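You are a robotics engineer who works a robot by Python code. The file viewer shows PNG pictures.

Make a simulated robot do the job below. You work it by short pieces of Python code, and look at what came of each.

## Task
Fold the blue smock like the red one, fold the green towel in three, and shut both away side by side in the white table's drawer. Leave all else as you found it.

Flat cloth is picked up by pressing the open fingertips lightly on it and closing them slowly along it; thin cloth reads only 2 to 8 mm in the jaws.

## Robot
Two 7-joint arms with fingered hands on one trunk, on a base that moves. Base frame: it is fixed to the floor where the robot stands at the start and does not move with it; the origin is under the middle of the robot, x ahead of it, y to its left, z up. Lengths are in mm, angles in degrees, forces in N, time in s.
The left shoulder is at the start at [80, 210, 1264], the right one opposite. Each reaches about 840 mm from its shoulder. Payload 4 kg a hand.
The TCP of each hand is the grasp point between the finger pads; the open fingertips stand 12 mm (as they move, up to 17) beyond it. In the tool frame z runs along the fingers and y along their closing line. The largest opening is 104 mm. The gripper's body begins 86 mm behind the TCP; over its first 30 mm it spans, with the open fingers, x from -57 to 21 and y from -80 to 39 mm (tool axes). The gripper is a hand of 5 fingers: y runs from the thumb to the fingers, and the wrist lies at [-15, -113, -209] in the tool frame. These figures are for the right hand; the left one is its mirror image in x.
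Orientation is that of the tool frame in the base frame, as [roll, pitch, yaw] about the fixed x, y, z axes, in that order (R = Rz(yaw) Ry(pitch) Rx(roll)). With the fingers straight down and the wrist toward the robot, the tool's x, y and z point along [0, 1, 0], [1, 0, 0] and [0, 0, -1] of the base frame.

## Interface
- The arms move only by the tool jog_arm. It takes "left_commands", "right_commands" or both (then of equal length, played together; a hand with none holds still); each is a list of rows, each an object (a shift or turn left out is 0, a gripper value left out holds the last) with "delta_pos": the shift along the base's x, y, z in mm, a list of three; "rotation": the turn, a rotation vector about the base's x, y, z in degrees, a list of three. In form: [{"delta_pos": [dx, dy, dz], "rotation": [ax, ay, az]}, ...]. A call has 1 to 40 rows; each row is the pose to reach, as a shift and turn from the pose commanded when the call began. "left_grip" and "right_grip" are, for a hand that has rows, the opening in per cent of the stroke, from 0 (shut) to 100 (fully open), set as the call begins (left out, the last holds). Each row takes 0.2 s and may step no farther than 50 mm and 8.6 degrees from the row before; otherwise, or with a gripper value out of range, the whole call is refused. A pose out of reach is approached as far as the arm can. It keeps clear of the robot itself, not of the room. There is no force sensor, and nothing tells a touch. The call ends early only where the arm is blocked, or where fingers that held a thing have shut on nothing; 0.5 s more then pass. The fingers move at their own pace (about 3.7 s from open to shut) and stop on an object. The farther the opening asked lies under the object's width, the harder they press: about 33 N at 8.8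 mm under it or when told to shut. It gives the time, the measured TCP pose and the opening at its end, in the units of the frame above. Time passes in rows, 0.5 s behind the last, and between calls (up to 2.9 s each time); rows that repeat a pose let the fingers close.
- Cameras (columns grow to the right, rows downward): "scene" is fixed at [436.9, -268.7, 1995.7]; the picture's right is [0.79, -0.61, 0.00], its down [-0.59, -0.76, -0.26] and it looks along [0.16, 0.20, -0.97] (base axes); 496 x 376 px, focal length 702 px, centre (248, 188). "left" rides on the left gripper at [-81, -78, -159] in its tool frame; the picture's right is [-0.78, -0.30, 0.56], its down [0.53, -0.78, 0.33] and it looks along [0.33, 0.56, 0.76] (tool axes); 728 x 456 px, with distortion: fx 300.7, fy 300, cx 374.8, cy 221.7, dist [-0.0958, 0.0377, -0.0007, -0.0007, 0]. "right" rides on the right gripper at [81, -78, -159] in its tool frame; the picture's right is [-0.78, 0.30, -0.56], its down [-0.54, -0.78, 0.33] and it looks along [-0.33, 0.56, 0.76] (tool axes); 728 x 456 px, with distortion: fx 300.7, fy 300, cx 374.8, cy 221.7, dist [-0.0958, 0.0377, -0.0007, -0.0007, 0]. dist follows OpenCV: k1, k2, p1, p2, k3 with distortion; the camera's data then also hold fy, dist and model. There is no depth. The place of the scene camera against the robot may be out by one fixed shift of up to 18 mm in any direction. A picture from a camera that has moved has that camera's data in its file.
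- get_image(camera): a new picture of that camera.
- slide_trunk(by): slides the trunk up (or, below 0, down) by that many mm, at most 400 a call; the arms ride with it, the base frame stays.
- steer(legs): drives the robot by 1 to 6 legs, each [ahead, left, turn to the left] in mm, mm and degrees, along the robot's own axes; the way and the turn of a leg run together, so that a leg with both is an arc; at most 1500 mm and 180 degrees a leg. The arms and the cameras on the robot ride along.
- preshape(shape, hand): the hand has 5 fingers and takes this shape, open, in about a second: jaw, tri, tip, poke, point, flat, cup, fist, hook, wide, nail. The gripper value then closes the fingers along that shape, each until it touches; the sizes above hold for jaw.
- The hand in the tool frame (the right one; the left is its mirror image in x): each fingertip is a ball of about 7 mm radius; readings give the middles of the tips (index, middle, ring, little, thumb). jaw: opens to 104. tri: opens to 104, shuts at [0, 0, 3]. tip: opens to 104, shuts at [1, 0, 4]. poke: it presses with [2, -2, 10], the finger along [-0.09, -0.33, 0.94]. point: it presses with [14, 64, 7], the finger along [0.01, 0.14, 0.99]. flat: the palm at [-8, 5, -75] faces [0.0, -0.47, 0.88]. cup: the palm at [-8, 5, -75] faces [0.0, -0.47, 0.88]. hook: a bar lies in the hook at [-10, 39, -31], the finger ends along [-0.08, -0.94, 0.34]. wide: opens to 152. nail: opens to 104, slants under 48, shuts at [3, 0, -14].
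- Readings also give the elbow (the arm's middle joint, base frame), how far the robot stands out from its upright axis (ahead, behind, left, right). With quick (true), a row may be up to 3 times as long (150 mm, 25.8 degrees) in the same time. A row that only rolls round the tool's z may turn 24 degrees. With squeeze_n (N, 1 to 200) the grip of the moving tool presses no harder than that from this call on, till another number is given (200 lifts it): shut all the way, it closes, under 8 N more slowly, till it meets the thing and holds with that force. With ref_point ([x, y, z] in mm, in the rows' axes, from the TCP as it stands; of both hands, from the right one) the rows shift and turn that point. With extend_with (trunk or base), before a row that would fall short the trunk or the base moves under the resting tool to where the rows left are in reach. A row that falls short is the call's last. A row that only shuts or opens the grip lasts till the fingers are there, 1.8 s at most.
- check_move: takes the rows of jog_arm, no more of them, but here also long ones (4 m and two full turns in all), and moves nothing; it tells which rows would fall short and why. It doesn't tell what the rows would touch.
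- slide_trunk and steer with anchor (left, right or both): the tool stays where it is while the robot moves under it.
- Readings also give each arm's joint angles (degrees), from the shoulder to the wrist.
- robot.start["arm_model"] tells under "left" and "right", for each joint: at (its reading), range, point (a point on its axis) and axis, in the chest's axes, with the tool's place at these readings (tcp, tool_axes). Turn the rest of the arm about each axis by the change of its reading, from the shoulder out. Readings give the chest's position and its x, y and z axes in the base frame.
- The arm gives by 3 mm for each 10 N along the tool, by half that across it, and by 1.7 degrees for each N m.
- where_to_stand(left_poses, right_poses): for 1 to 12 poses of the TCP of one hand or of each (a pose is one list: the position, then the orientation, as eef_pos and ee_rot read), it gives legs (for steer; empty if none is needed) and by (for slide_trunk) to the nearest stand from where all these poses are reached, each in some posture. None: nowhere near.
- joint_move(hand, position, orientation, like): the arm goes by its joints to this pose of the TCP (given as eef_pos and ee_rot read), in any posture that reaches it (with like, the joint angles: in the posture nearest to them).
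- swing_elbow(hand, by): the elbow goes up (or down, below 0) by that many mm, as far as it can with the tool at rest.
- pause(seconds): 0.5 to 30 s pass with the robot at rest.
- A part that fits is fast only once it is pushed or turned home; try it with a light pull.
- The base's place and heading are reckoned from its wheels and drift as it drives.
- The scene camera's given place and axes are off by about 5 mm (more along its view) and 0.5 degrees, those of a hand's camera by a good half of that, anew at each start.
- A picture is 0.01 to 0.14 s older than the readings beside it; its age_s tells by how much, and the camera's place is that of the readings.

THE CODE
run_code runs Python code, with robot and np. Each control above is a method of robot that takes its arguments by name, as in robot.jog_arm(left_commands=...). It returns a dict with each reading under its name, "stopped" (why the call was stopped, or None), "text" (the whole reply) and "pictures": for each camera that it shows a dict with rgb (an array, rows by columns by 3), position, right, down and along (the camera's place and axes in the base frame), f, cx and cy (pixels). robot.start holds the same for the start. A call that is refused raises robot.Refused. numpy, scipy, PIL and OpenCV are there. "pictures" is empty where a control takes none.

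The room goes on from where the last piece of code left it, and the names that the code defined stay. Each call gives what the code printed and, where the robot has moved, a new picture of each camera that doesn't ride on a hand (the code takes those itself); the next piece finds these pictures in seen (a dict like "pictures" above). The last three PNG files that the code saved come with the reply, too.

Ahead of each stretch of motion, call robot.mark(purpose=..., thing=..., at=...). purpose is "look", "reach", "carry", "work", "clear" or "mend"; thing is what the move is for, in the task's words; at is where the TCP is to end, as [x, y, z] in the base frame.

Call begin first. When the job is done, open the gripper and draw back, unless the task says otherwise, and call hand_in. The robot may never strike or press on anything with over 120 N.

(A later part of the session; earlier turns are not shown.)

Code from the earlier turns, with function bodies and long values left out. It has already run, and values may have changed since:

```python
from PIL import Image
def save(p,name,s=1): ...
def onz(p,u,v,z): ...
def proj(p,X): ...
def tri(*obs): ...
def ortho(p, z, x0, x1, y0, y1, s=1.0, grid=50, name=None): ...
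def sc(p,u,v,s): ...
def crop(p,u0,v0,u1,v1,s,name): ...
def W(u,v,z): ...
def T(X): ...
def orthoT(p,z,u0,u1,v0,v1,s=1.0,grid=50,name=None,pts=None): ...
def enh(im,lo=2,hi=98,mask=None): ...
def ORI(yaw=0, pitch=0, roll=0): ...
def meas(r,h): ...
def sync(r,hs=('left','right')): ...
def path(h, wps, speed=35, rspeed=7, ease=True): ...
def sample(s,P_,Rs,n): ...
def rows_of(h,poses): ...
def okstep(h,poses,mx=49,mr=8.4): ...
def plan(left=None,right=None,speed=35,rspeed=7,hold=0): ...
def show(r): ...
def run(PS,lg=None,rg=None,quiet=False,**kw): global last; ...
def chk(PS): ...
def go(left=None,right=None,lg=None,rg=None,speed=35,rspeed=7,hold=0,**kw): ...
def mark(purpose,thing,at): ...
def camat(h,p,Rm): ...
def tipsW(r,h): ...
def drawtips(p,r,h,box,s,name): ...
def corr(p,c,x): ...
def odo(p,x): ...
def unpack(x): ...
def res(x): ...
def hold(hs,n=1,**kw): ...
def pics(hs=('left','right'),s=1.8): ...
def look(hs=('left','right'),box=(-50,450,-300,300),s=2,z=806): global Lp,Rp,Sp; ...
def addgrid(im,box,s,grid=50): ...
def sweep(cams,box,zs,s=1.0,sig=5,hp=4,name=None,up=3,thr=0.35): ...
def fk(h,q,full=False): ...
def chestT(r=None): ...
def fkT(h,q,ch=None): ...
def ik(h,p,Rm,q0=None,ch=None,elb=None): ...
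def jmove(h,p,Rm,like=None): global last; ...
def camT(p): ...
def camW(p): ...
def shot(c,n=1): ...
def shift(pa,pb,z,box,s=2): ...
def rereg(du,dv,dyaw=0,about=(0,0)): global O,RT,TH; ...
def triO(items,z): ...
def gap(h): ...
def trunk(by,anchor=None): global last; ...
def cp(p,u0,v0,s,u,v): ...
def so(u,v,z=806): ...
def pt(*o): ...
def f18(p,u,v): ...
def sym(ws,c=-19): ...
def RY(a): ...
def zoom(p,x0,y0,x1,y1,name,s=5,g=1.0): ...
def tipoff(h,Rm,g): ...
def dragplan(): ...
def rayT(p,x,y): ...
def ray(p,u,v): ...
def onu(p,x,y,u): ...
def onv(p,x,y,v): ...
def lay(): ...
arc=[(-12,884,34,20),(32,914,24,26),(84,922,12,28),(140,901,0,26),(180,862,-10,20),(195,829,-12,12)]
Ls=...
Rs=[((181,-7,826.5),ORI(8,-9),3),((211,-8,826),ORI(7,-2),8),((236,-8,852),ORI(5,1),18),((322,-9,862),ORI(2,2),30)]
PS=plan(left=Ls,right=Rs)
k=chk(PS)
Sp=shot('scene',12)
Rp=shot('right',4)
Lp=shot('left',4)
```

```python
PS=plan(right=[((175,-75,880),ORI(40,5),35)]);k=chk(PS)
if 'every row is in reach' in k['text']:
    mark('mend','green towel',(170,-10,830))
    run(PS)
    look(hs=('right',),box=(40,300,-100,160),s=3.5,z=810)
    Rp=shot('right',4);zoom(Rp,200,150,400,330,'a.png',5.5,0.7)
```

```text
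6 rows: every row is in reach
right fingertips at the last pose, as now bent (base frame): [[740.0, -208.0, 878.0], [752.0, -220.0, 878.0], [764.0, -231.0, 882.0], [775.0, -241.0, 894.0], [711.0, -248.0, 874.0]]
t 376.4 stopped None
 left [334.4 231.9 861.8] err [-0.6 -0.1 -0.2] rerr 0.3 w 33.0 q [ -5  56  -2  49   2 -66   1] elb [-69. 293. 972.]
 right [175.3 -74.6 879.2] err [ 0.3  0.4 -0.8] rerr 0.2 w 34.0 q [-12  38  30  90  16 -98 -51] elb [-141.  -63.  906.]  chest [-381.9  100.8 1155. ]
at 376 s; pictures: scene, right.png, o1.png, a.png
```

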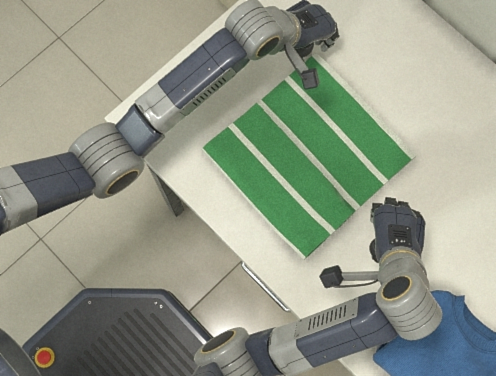

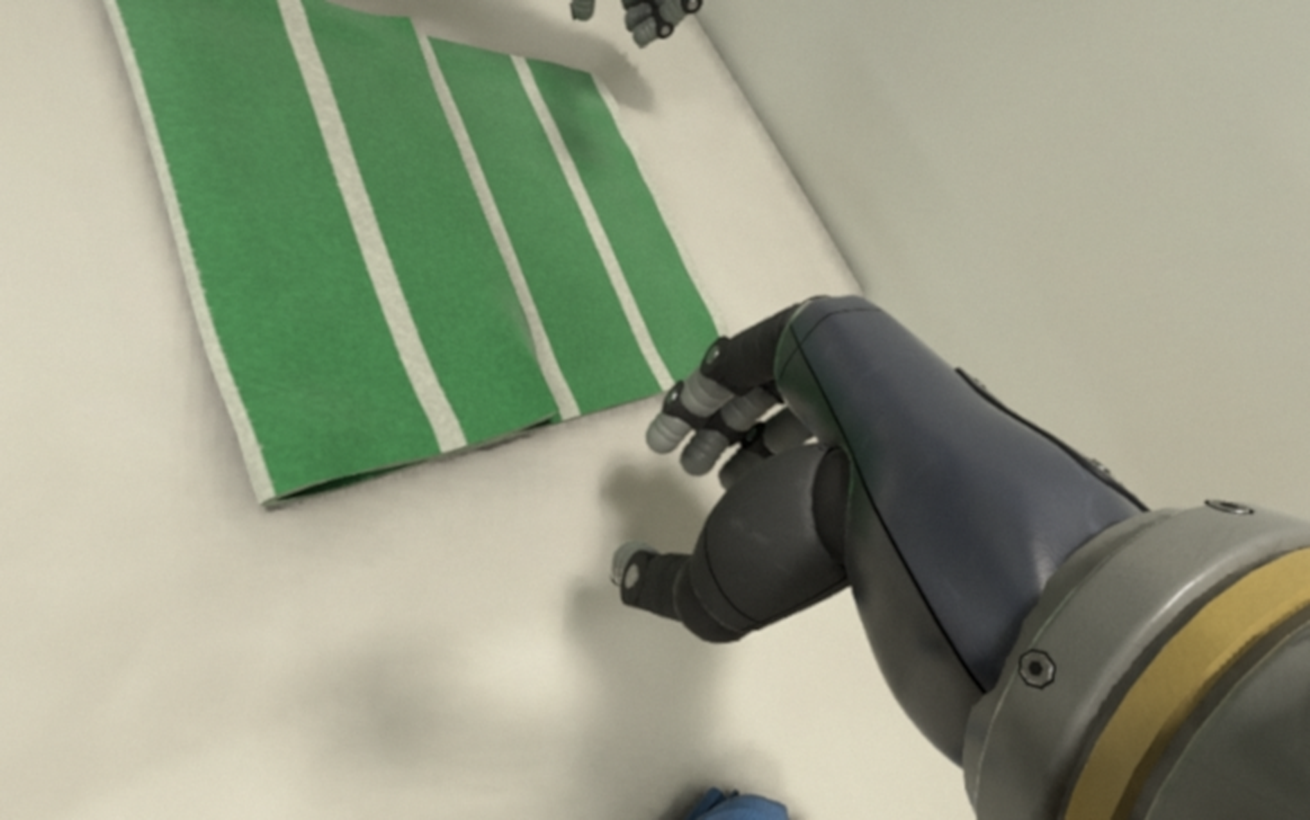

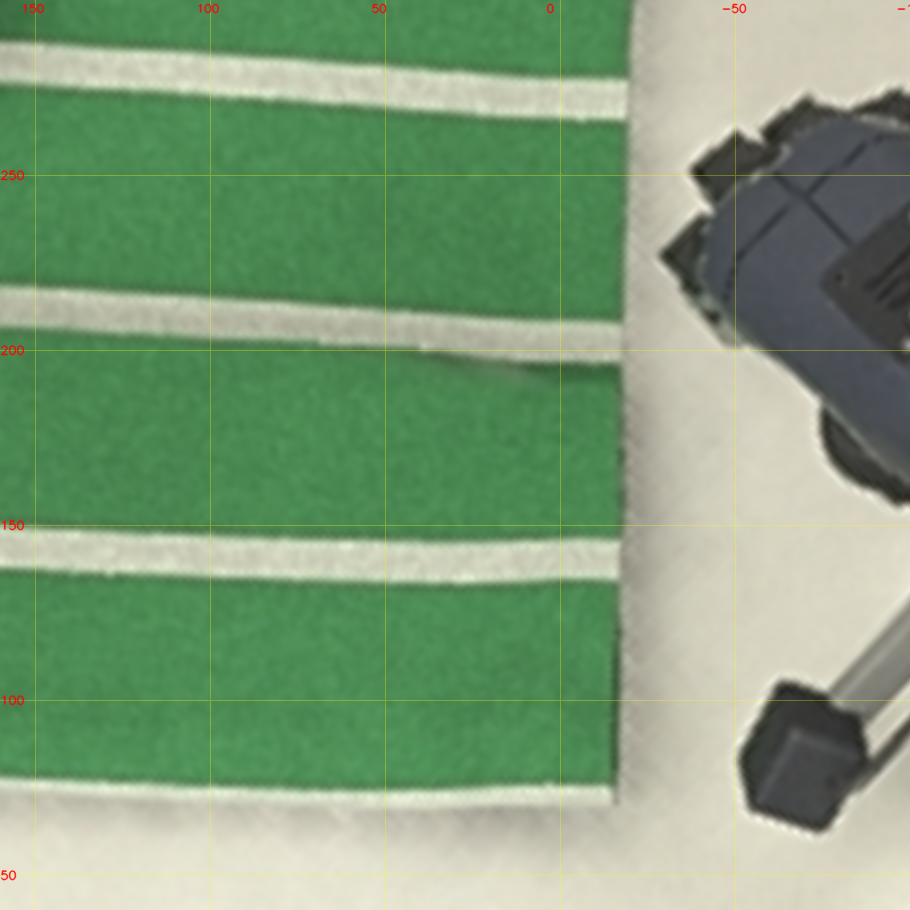

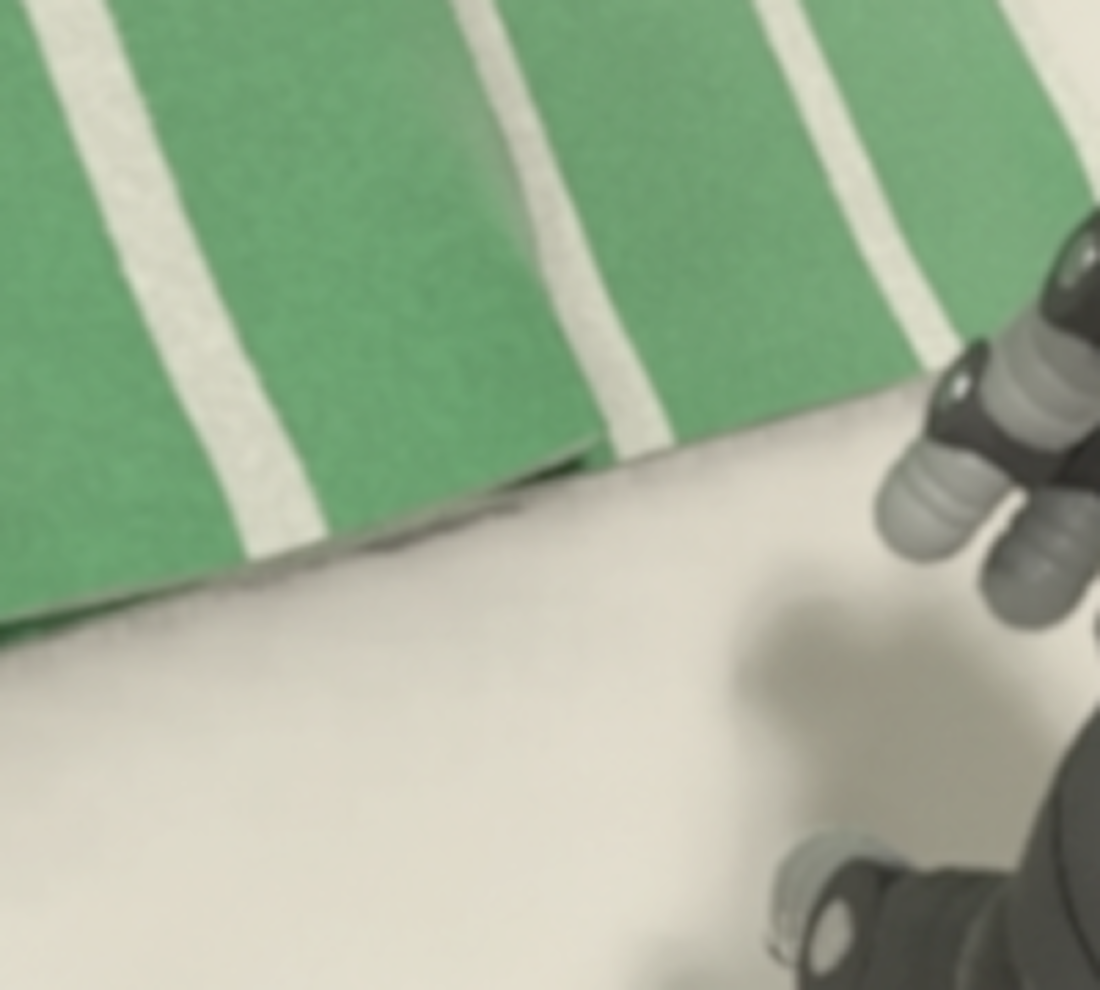

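```python
RL=ORI(-4,1);RR=ORI(0,1)
PS=plan(left=[((340,230,856),ORI(-5,2)),((347,229,832),RL,16),((347,229,811.5),RL,8)],right=[((300,-22,868),ORI(8,2),38),((335,-11,832),RR,20),((335.5,-11,811.5),RR,8)]);k=chk(PS)
if 'every row is in reach' in k['text']:
    mark('reach','green towel',(347,229,811))
    run(PS,lg=37,rg=37)
    hold(['left','right'],3,lg=0,rg=0,squeeze_n=7);print(gap('left'),gap('right'))
    mark('work','green towel',(90,238,832))
    go(left=[((338,229,850),ORI(-4,4),12)],right=[((326,-11,850),ORI(0,4),12)]);print(gap('left'),gap('right'))
    look(box=(-20,420,-130,350),s=2,z=808)
```

```text
10 rows: every row is in reach
left fingertips at the last pose, as now bent (base frame): [[891.0, 85.0, 808.0], [889.0, 102.0, 808.0], [889.0, 119.0, 812.0], [890.0, 134.0, 825.0], [842.0, 89.0, 808.0]]
right fingertips at the last pose, as now bent (base frame): [[904.0, -141.0, 807.0], [906.0, -158.0, 807.0], [907.0, -173.0, 811.0], [911.0, -188.0, 823.0], [856.0, -152.0, 807.0]]
t 378.9 stopped None
 left [346.6 229.2 814.3] err [-0.4  0.2  2.8] rerr 0.2 w 38.7 q [ -6  58  -3  37   0 -57   3] elb [-67. 289. 977.]
 right [335.5 -10.5 814.6] err [0.  0.5 3.1] rerr 0.0 w 38.7 q [-18  56  25  43 -21 -58   2] elb [-80. -26. 972.]  chest [-383.3  101.1 1154.8]
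t 381.2 stopped None
 left [346.9 228.7 815.3] err [-0.1 -0.3  3.8] rerr 0.2 w 0.0 q [ -6  58  -3  37   0 -57   4] elb [-66. 289. 977.]
 right [335.9  -9.8 815.5] err [0.4 1.2 4. ] rerr 0.1 w 0.0 q [-18  56  25  43 -21 -58   2] elb [-80. -26. 972.]  chest [-383.6  101.2 1154.7]
15.1 14.8
t 382.6 stopped None
 left [337.4 229.1 849.5] err [-0.6  0.1 -0.5] rerr 0.3 w 0.0 q [ -6  54  -3  49   0 -63   4] elb [-76. 291. 964.]
 right [326.2 -10.3 849.3] err [ 0.2  0.7 -0.7] rerr 0.2 w 0.0 q [-20  53  24  54 -20 -63   0] elb [-92. -20. 961.]  chest [-381.5  101.2 1154.6]
15.1 14.8
at 383 s; pictures: scene, left.png, right.png, o1.png
```

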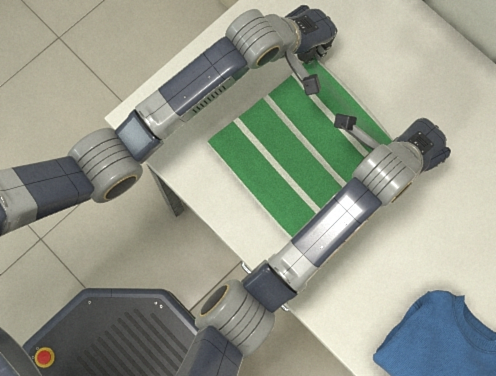

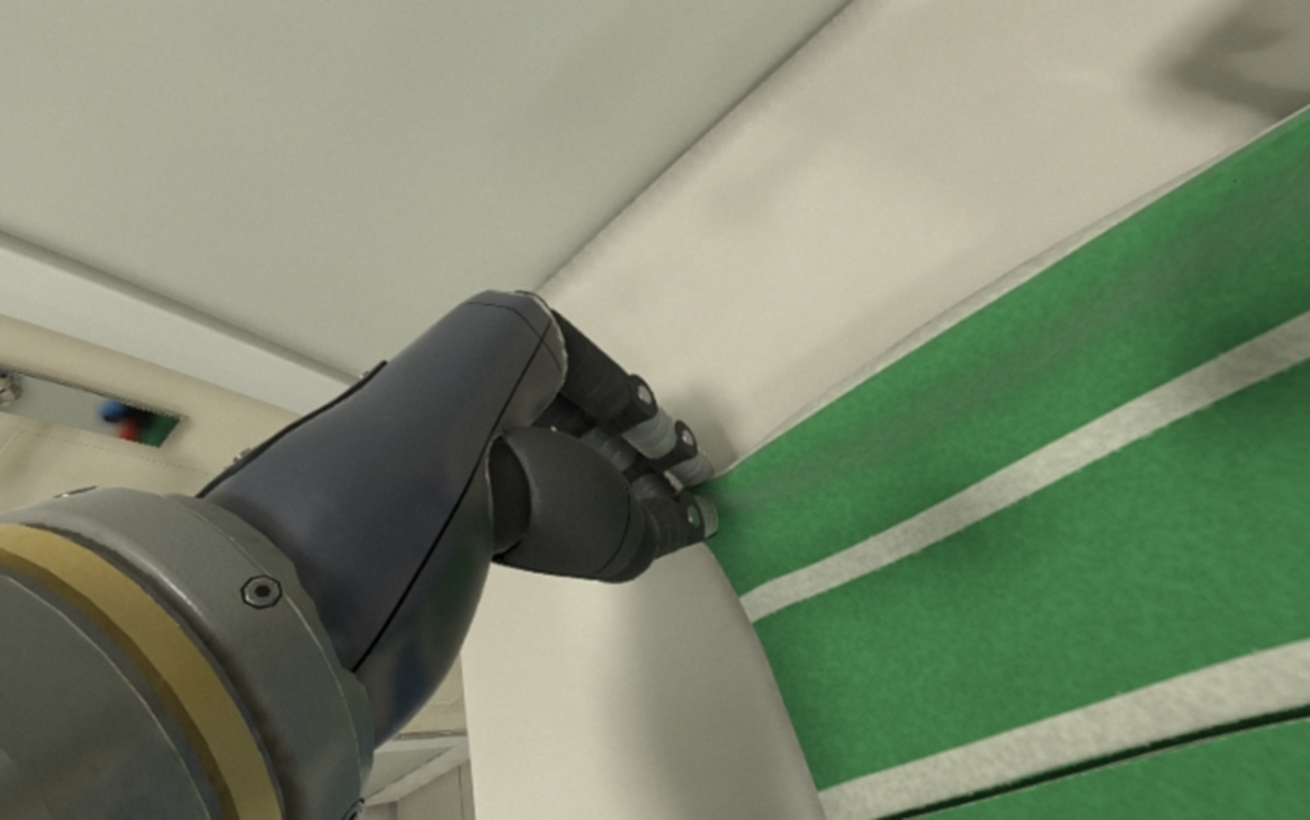

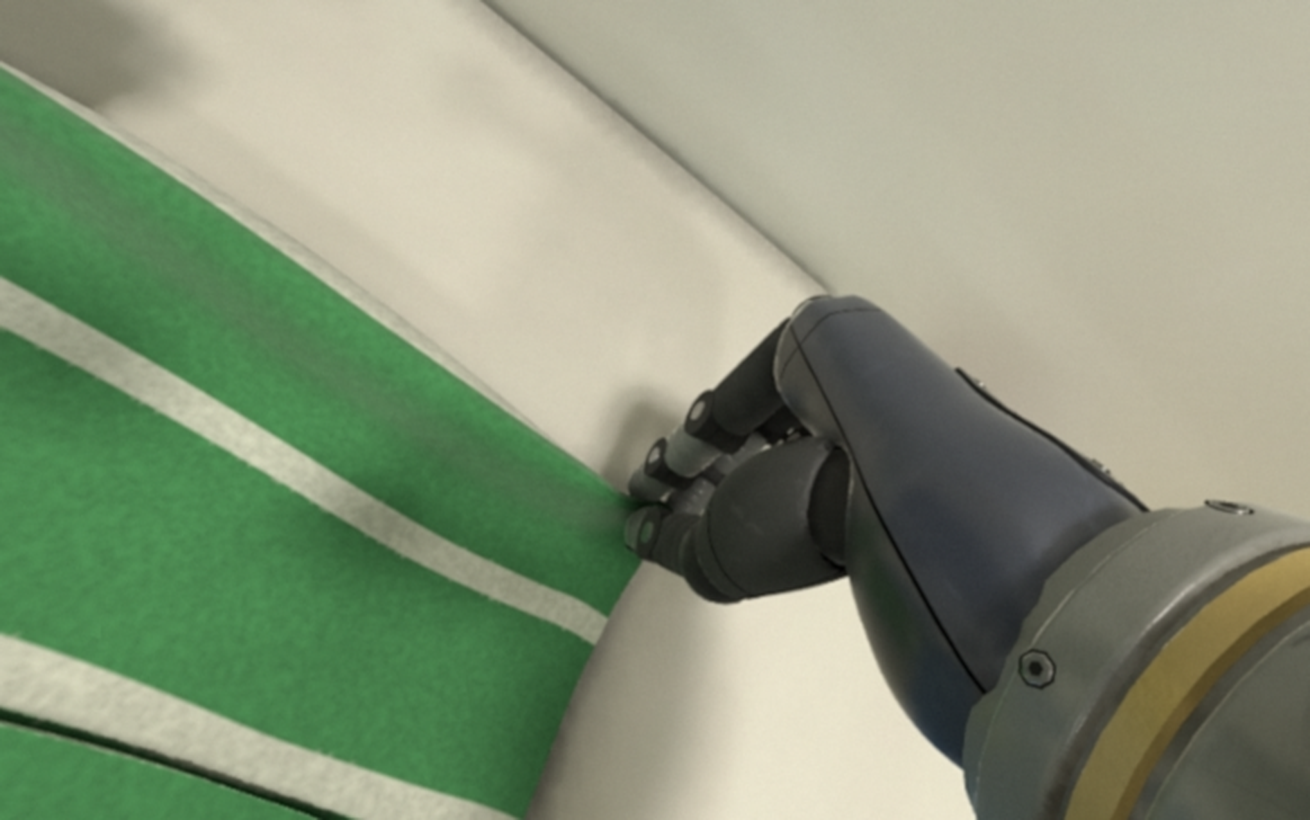

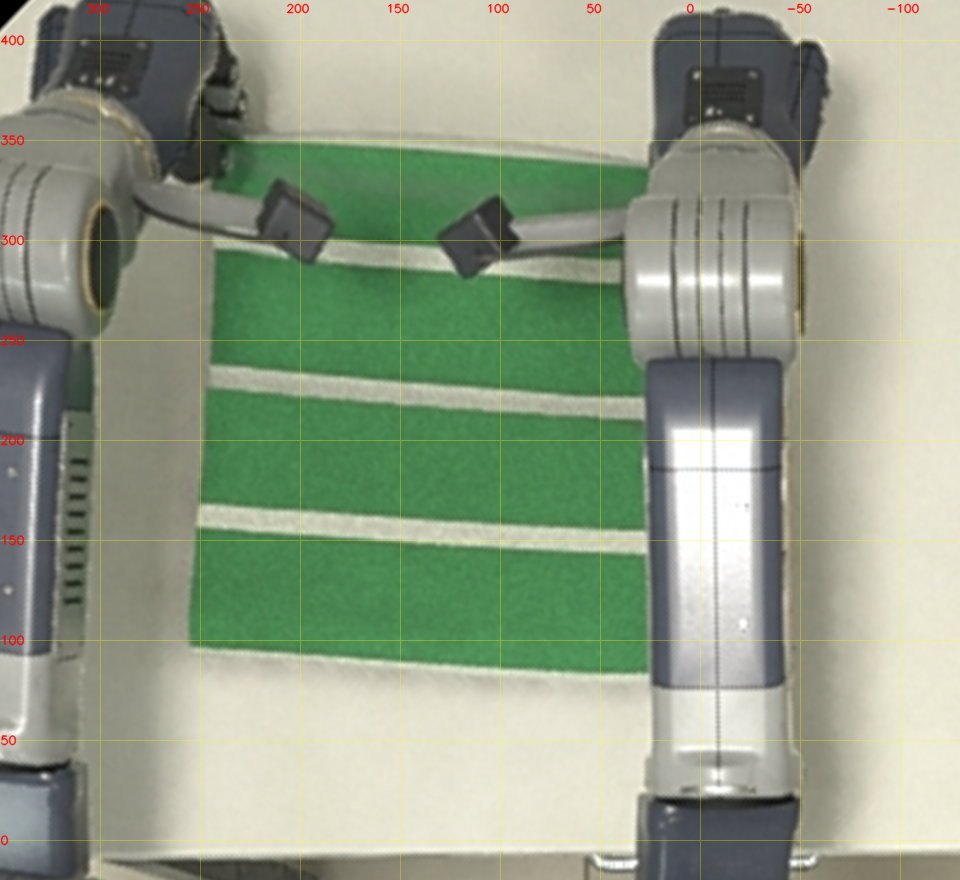

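```python
arc=[(312,888,8,20),(275,914,12,26),(228,922,17,28),(175,905,22,26),(135,868,25,20),(117,830,24,12)]
Ls=[((u,229+12*(338-u)/221,z),ORI(-5,p),s_) for u,z,p,s_ in arc]
Rs=[((u-12-5*(338-u)/221,-11+11*(338-u)/221,z),ORI(1,p),s_) for u,z,p,s_ in arc]
PS=plan(left=Ls,right=Rs);k=chk(PS)
if 'every row is in reach' in k['text']:
    mark('work','green towel',(117,241,830))
    run(PS);print(gap('left'),gap('right'))
    look(box=(-20,320,-100,350),s=2.2,z=812)
```

```text
15 rows: every row is in reach
left fingertips at the last pose, as now bent (base frame): [[644.0, 72.0, 828.0], [641.0, 89.0, 826.0], [636.0, 106.0, 830.0], [633.0, 121.0, 842.0], [629.0, 78.0, 822.0]]
right fingertips at the last pose, as now bent (base frame): [[649.0, -157.0, 827.0], [651.0, -174.0, 827.0], [649.0, -190.0, 829.0], [647.0, -205.0, 841.0], [636.0, -165.0, 821.0]]
t 386.0 stopped None
 left [116.  240.8 830.3] err [-1.  -0.2  0.3] rerr 0.2 w 0.0 q [ -6  -3  -4 113  -5 -49   5] elb [-344.  316.  855.]
 right [ 99.4   0.7 829.9] err [-0.6  0.7 -0.1] rerr 0.4 w 0.0 q [-44  -5  21 114 -24 -53  28] elb [-341. -136.  857.]  chest [-384.2  101.  1153.7]
13.3 15.2
at 386 s; pictures: scene, left.png, right.png, o1.png
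```

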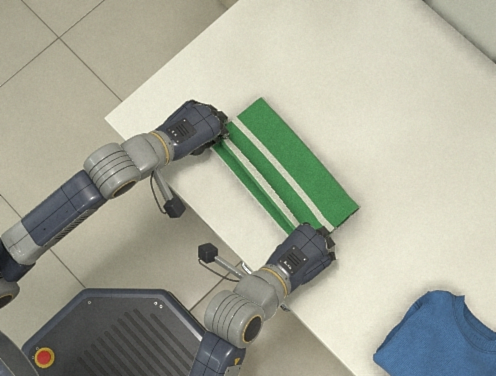

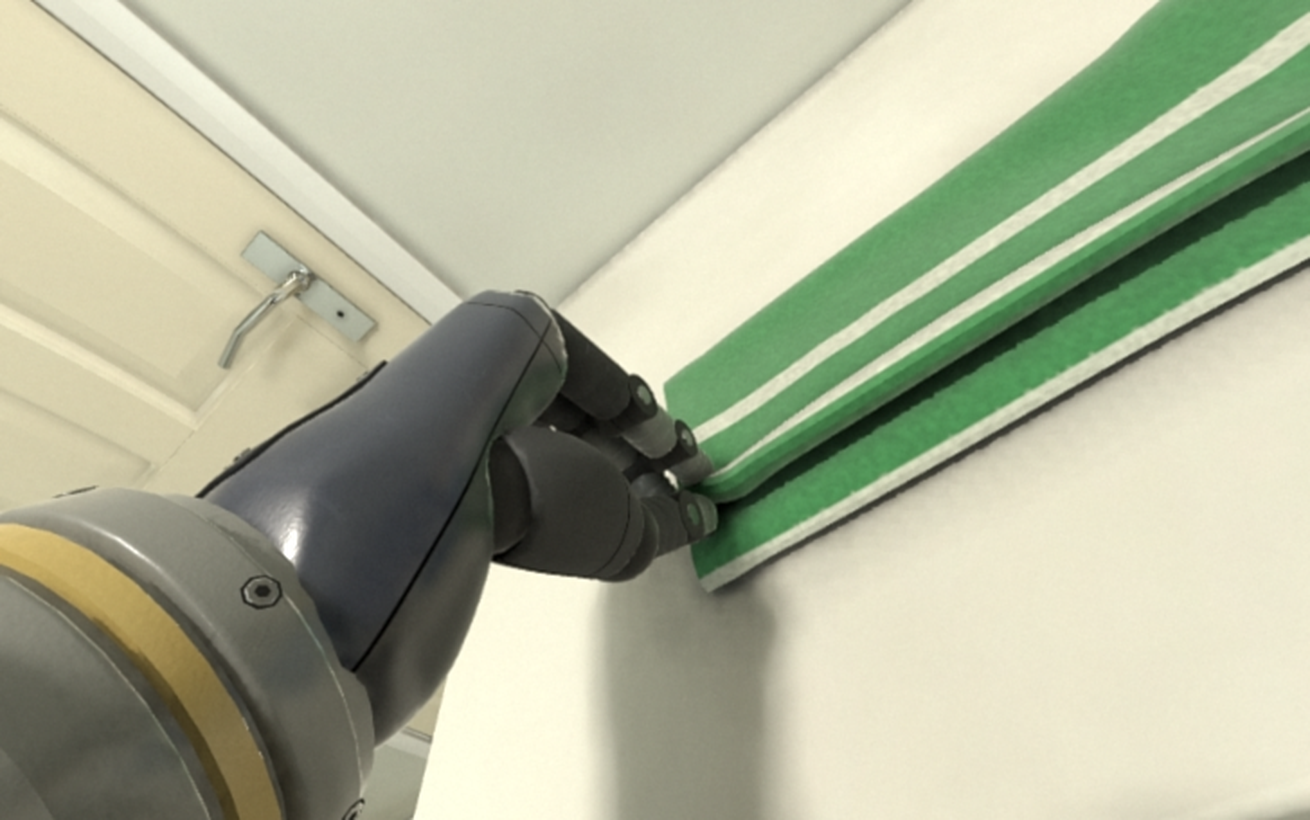

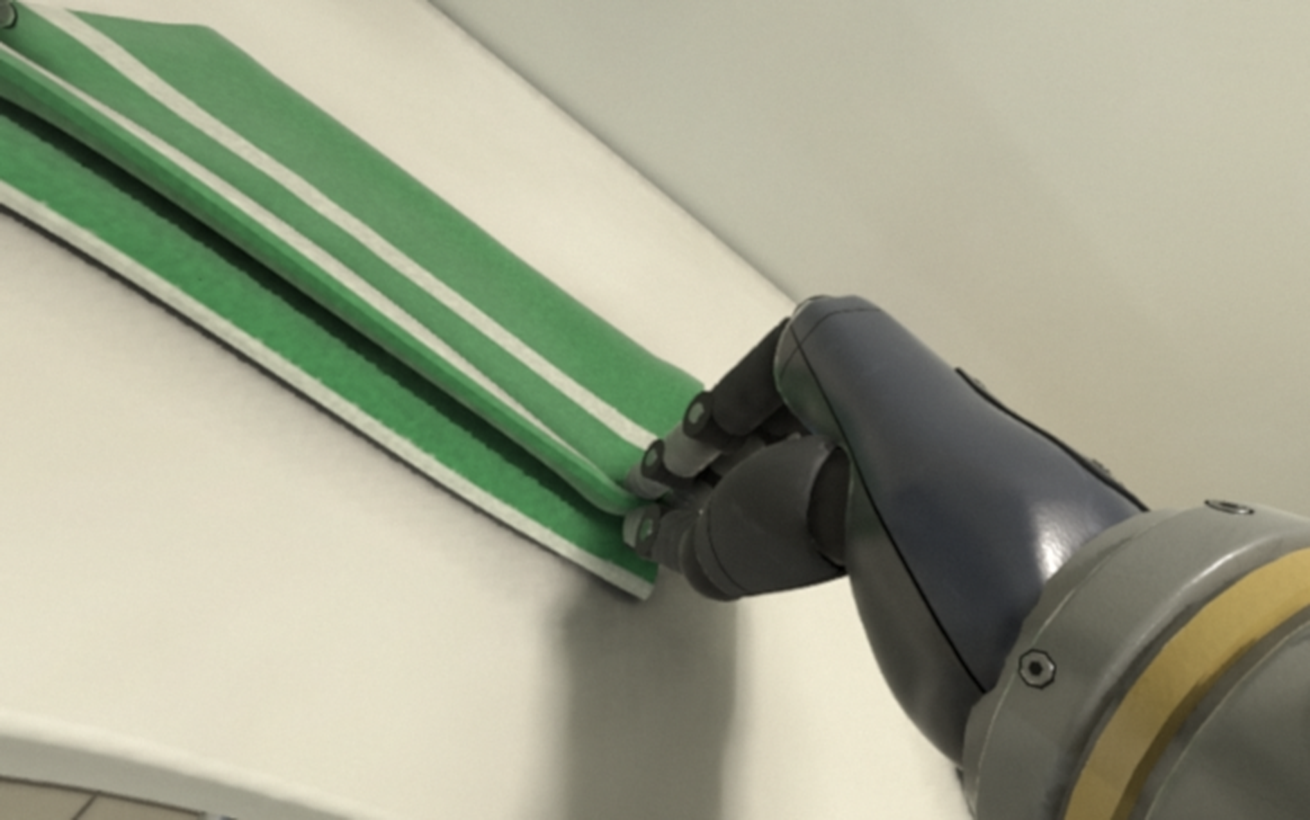

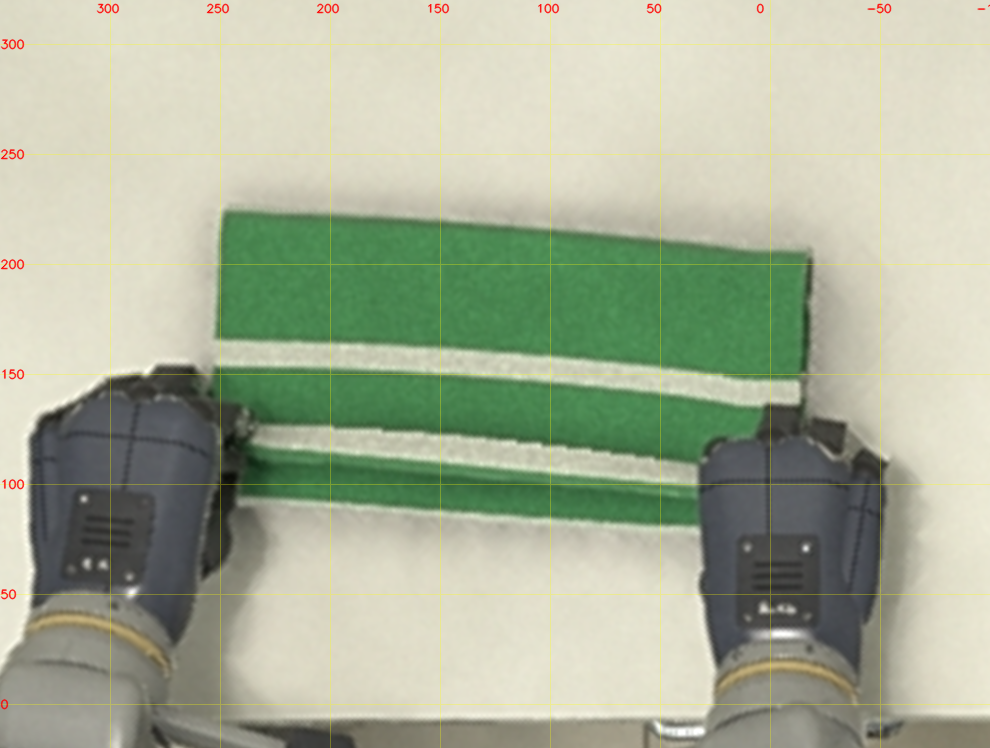

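```python
Ls=[((117,241,828.5),ORI(-5,16),2),((119,241,825.5),ORI(-5,5),5),((78,242,825),ORI(-5,3),9),((62,246,850),ORI(-8,8),16),((40,290,905),ORI(-25,15),30)]
Rs=[((100,0,828.5),ORI(1,16),2),((102,0,825.5),ORI(1,5),5),((62,1,825),ORI(1,3),9),((47,-3,850),ORI(5,8),16),((25,-60,905),ORI(25,15),30)]
PS=plan(left=Ls,right=Rs);k=chk(PS)
if 'every row is in reach' in k['text']:
    mark('clear','green towel',(40,290,905))
    run(PS,lg=24,rg=24)
    look(box=(-20,320,-100,350),s=2.2,z=812)
```

```text
13 rows: every row is in reach
left fingertips at the last pose, as now bent (base frame): [[560.0, 110.0, 902.0], [562.0, 127.0, 901.0], [564.0, 145.0, 905.0], [567.0, 159.0, 917.0], [547.0, 121.0, 899.0]]
right fingertips at the last pose, as now bent (base frame): [[577.0, -223.0, 901.0], [585.0, -239.0, 901.0], [591.0, -254.0, 904.0], [598.0, -267.0, 917.0], [568.0, -236.0, 897.0]]
t 389.8 stopped None
 left [ 40.  290.5 904.1] err [ 0.   0.5 -0.9] rerr 0.4 w 25.1 q [  8   6   8 128  32 -91 -30] elb [-294.  311.  853.]
 right [ 24.6 -59.7 904.7] err [-0.4  0.3 -0.3] rerr 0.2 w 24.8 q [-26   2  37 133  27 -89 -26] elb [-313. -100.  853.]  chest [-384.1  101.  1153.6]
at 390 s; pictures: scene, left.png, right.png, o1.png
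```

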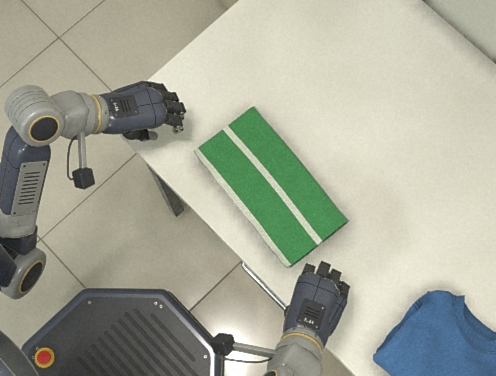

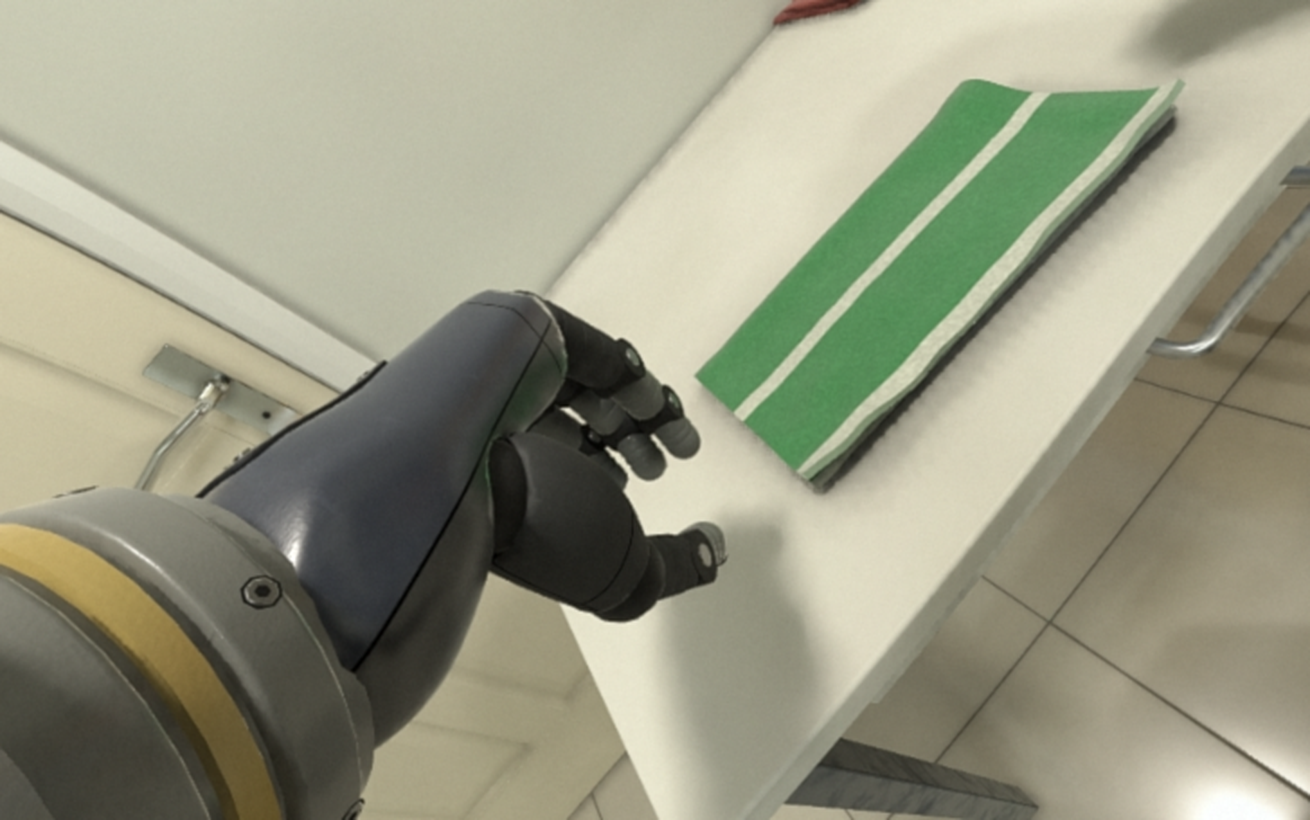

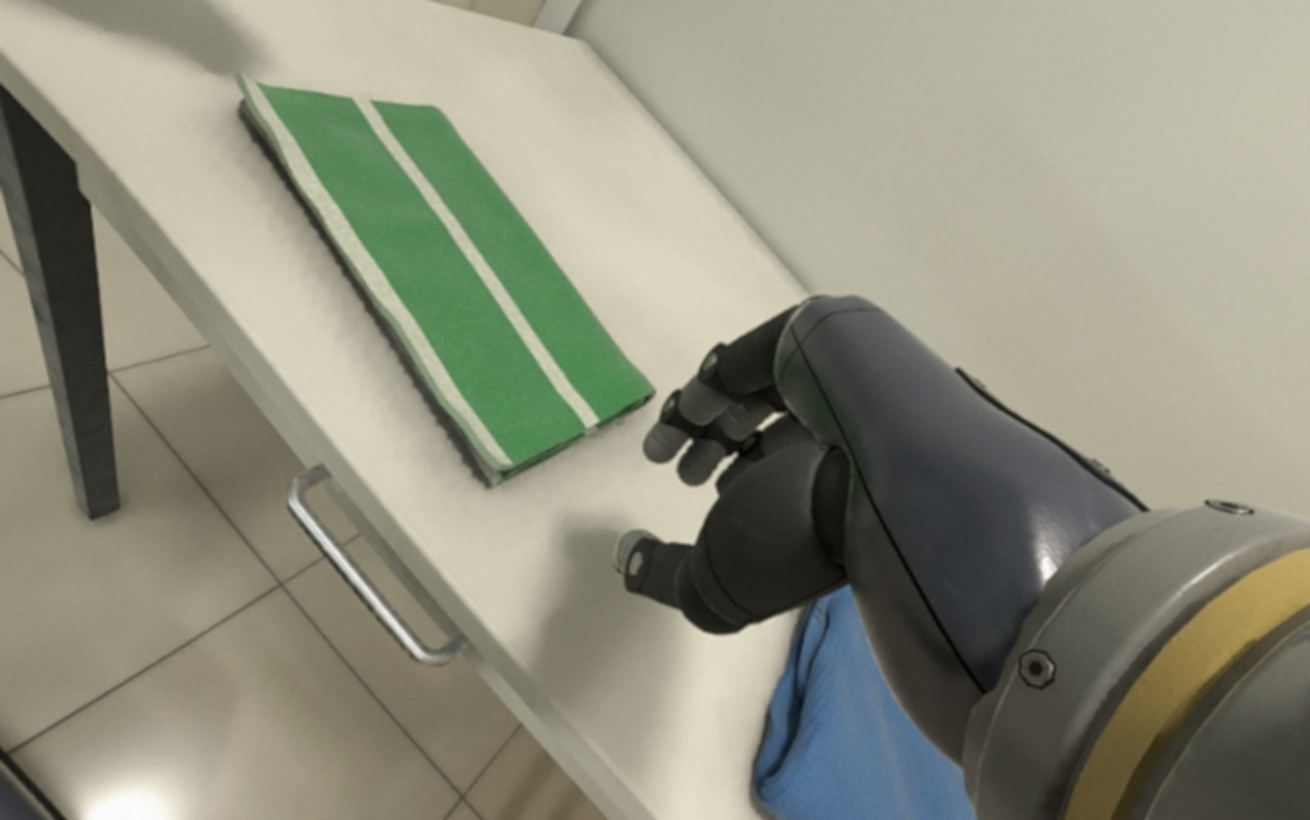

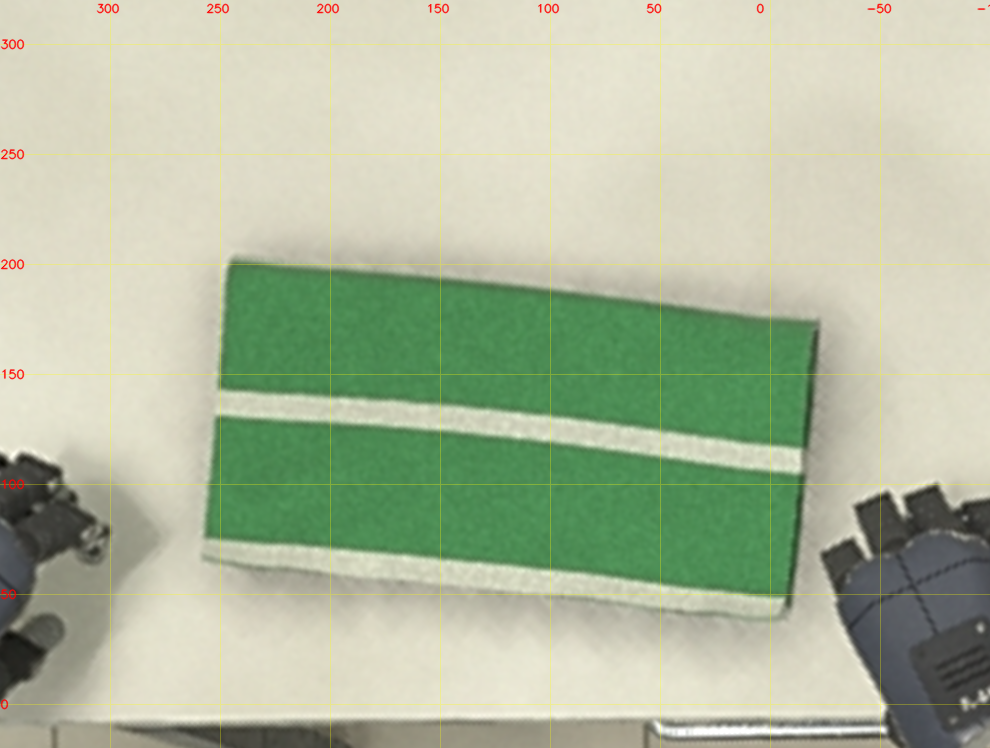

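```python
Sp=shot('scene',10);Rp=shot('right',6);Lp=shot('left',6)
zoom(Rp,140,240,290,390,'a.png',6,0.8);zoom(Lp,620,70,728,220,'b.png',6,0.8)
box=(-60,60,-100,100)
ims=[np.hstack([orthoT(p,z,*box,2.6,grid=20) for p in (Rp,Sp,Lp)]) for z in (700,710,720)]
Image.fromarray(np.vstack(ims)).save('h.png')
```

```text
at 390 s; pictures: a.png, b.png, h.png
```

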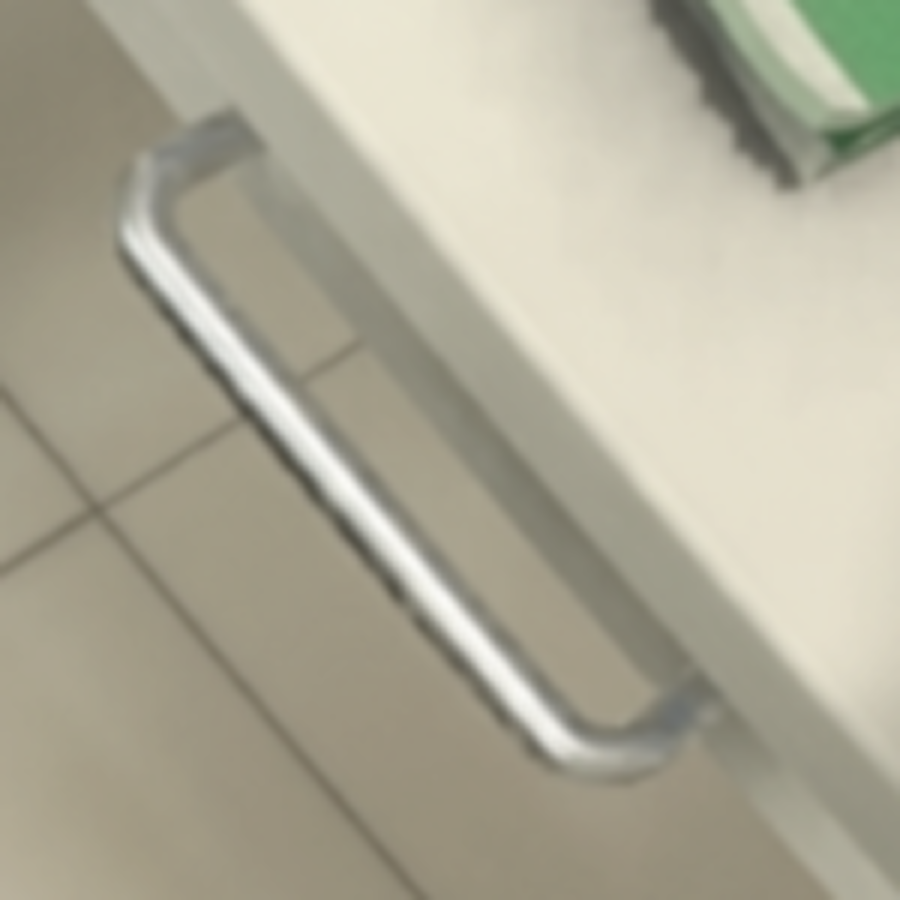

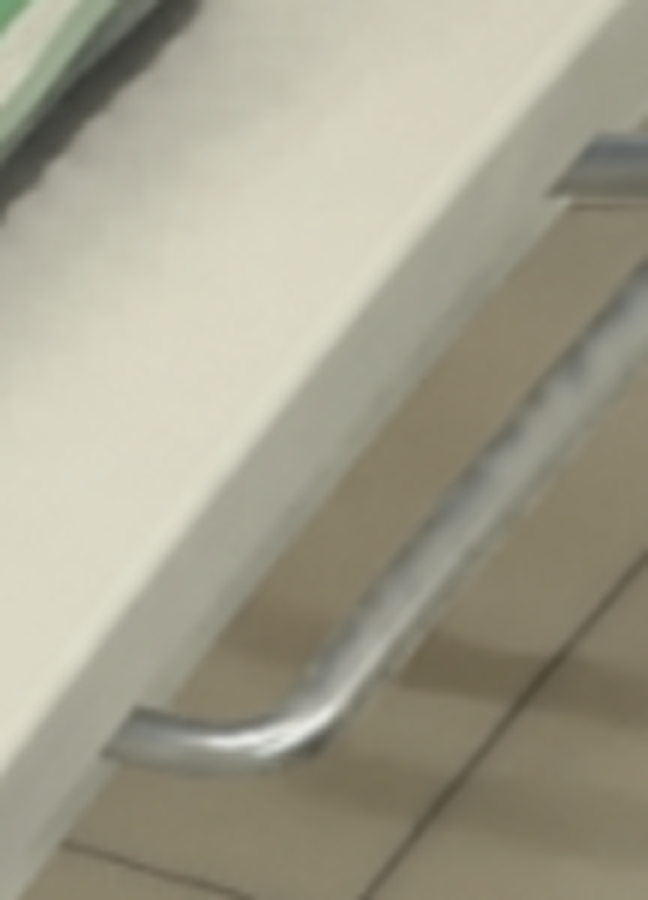

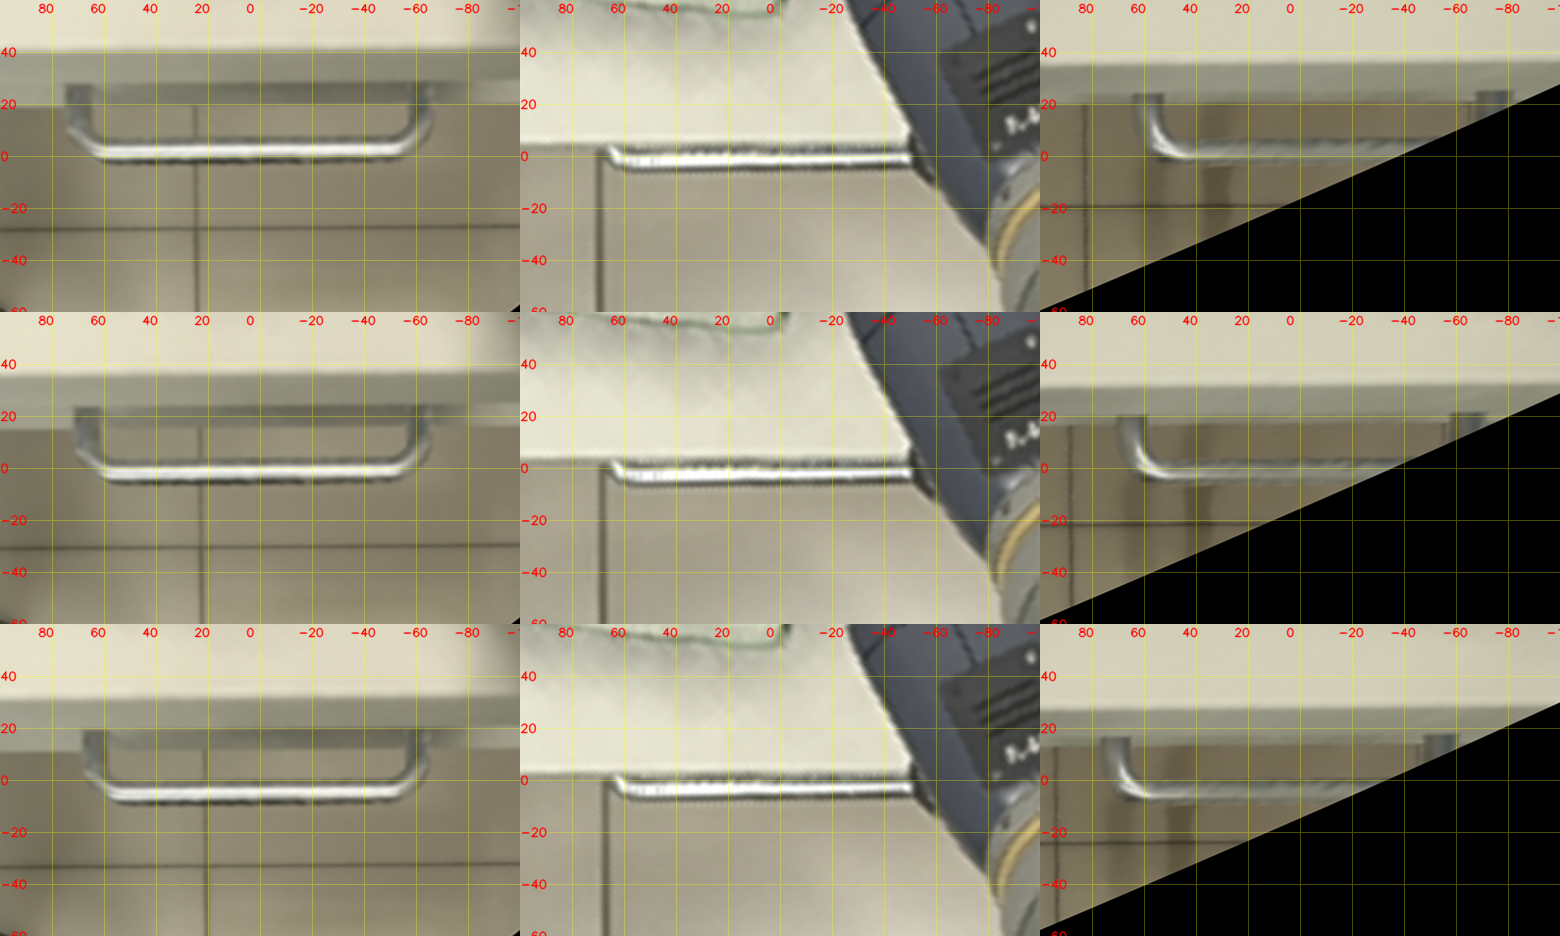

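```python
mark('reach','drawer',(3,8,710))
r=robot.steer(legs=[[-190,0,0]]);last=r;sync(r);show(r)
trunk(-60)
RH=ORI(14,68)
A=[((-120,-25,770),ORI(18,50),40),((-50,-4,722),RH,30),((3,8,709),RH,12),((-350,8,709),RH,35)]
PS=plan(right=A);k=chk(PS)
```

```text
t 391.2 stopped None
 left [-150.2  288.2  906.5] err [0. 0. 0.] rerr 0.0 w 25.1 q [  8   6   8 128  31 -91 -30] elb [-479.  309.  853.]
 right [-166.5  -61.8  906.9] err [0. 0. 0.] rerr 0.0 w 24.8 q [-26   2  37 133  27 -89 -26] elb [-500. -101.  853.]  chest [-576.6   99.8 1153.7]
t 392.5 stopped None
 left [-145.4  288.2  844.5] err [ 4.8 -0.  -2. ] rerr 0.3 w 25.1 q [  9   6   8 128  31 -91 -30] elb [-480.  309.  794.]
 right [-162.   -62.1  845.2] err [ 4.5 -0.4 -1.7] rerr 0.3 w 24.8 q [-28   2  40 133  27 -89 -26] elb [-501. -101.  794.]  chest [-570.   100.  1093.9]
30 rows: every row is in reach
right fingertips at the last pose, as now bent (base frame): [[210.0, -194.0, 724.0], [216.0, -210.0, 724.0], [218.0, -226.0, 725.0], [214.0, -245.0, 732.0], [197.0, -205.0, 686.0]]
at 392 s; pictures: scene
```

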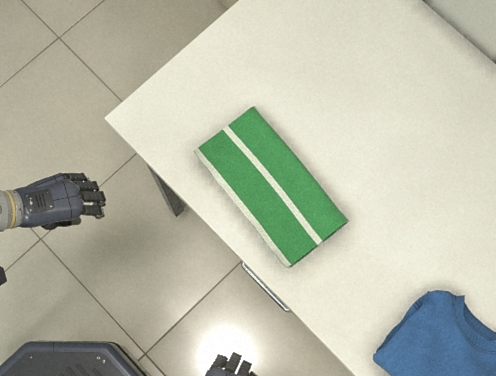

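```python
sync(last)
PS=plan(right=[((-125,-28,775),ORI(18,48),40),((-48,-4,720),RH,30)],left=[((-140,275,885),ORI(-30,18)),((-135,265,915),ORI(-35,20))]);k=chk(PS)
if 'every row is in reach' in k['text']:
    run(PS,rg=30)
    look(box=(-420,250,-350,350),s=1.4,z=711)
```

```text
9 rows: every row is in reach
left fingertips at the last pose, as now bent (base frame): [[398.0, 59.0, 918.0], [406.0, 74.0, 918.0], [413.0, 90.0, 922.0], [418.0, 104.0, 934.0], [367.0, 84.0, 905.0]]
right fingertips at the last pose, as now bent (base frame): [[507.0, -174.0, 737.0], [513.0, -190.0, 737.0], [515.0, -206.0, 738.0], [511.0, -225.0, 744.0], [494.0, -185.0, 699.0]]
t 394.9 stopped None
 left [-136.2  264.8  915. ] err [-1.2 -0.2 -0. ] rerr 0.2 w 25.1 q [  10   22    8  127   41 -103  -27] elb [-403.  323.  807.]
 right [-48.1  -3.3 719.6] err [-0.1  0.7 -0.4] rerr 0.3 w 30.6 q [-73 -14  46  74  25  42 -12] elb [-529. -188.  806.]  chest [-570.3   99.8 1093.7]
at 395 s; pictures: scene, left.png, right.png, o1.png
```

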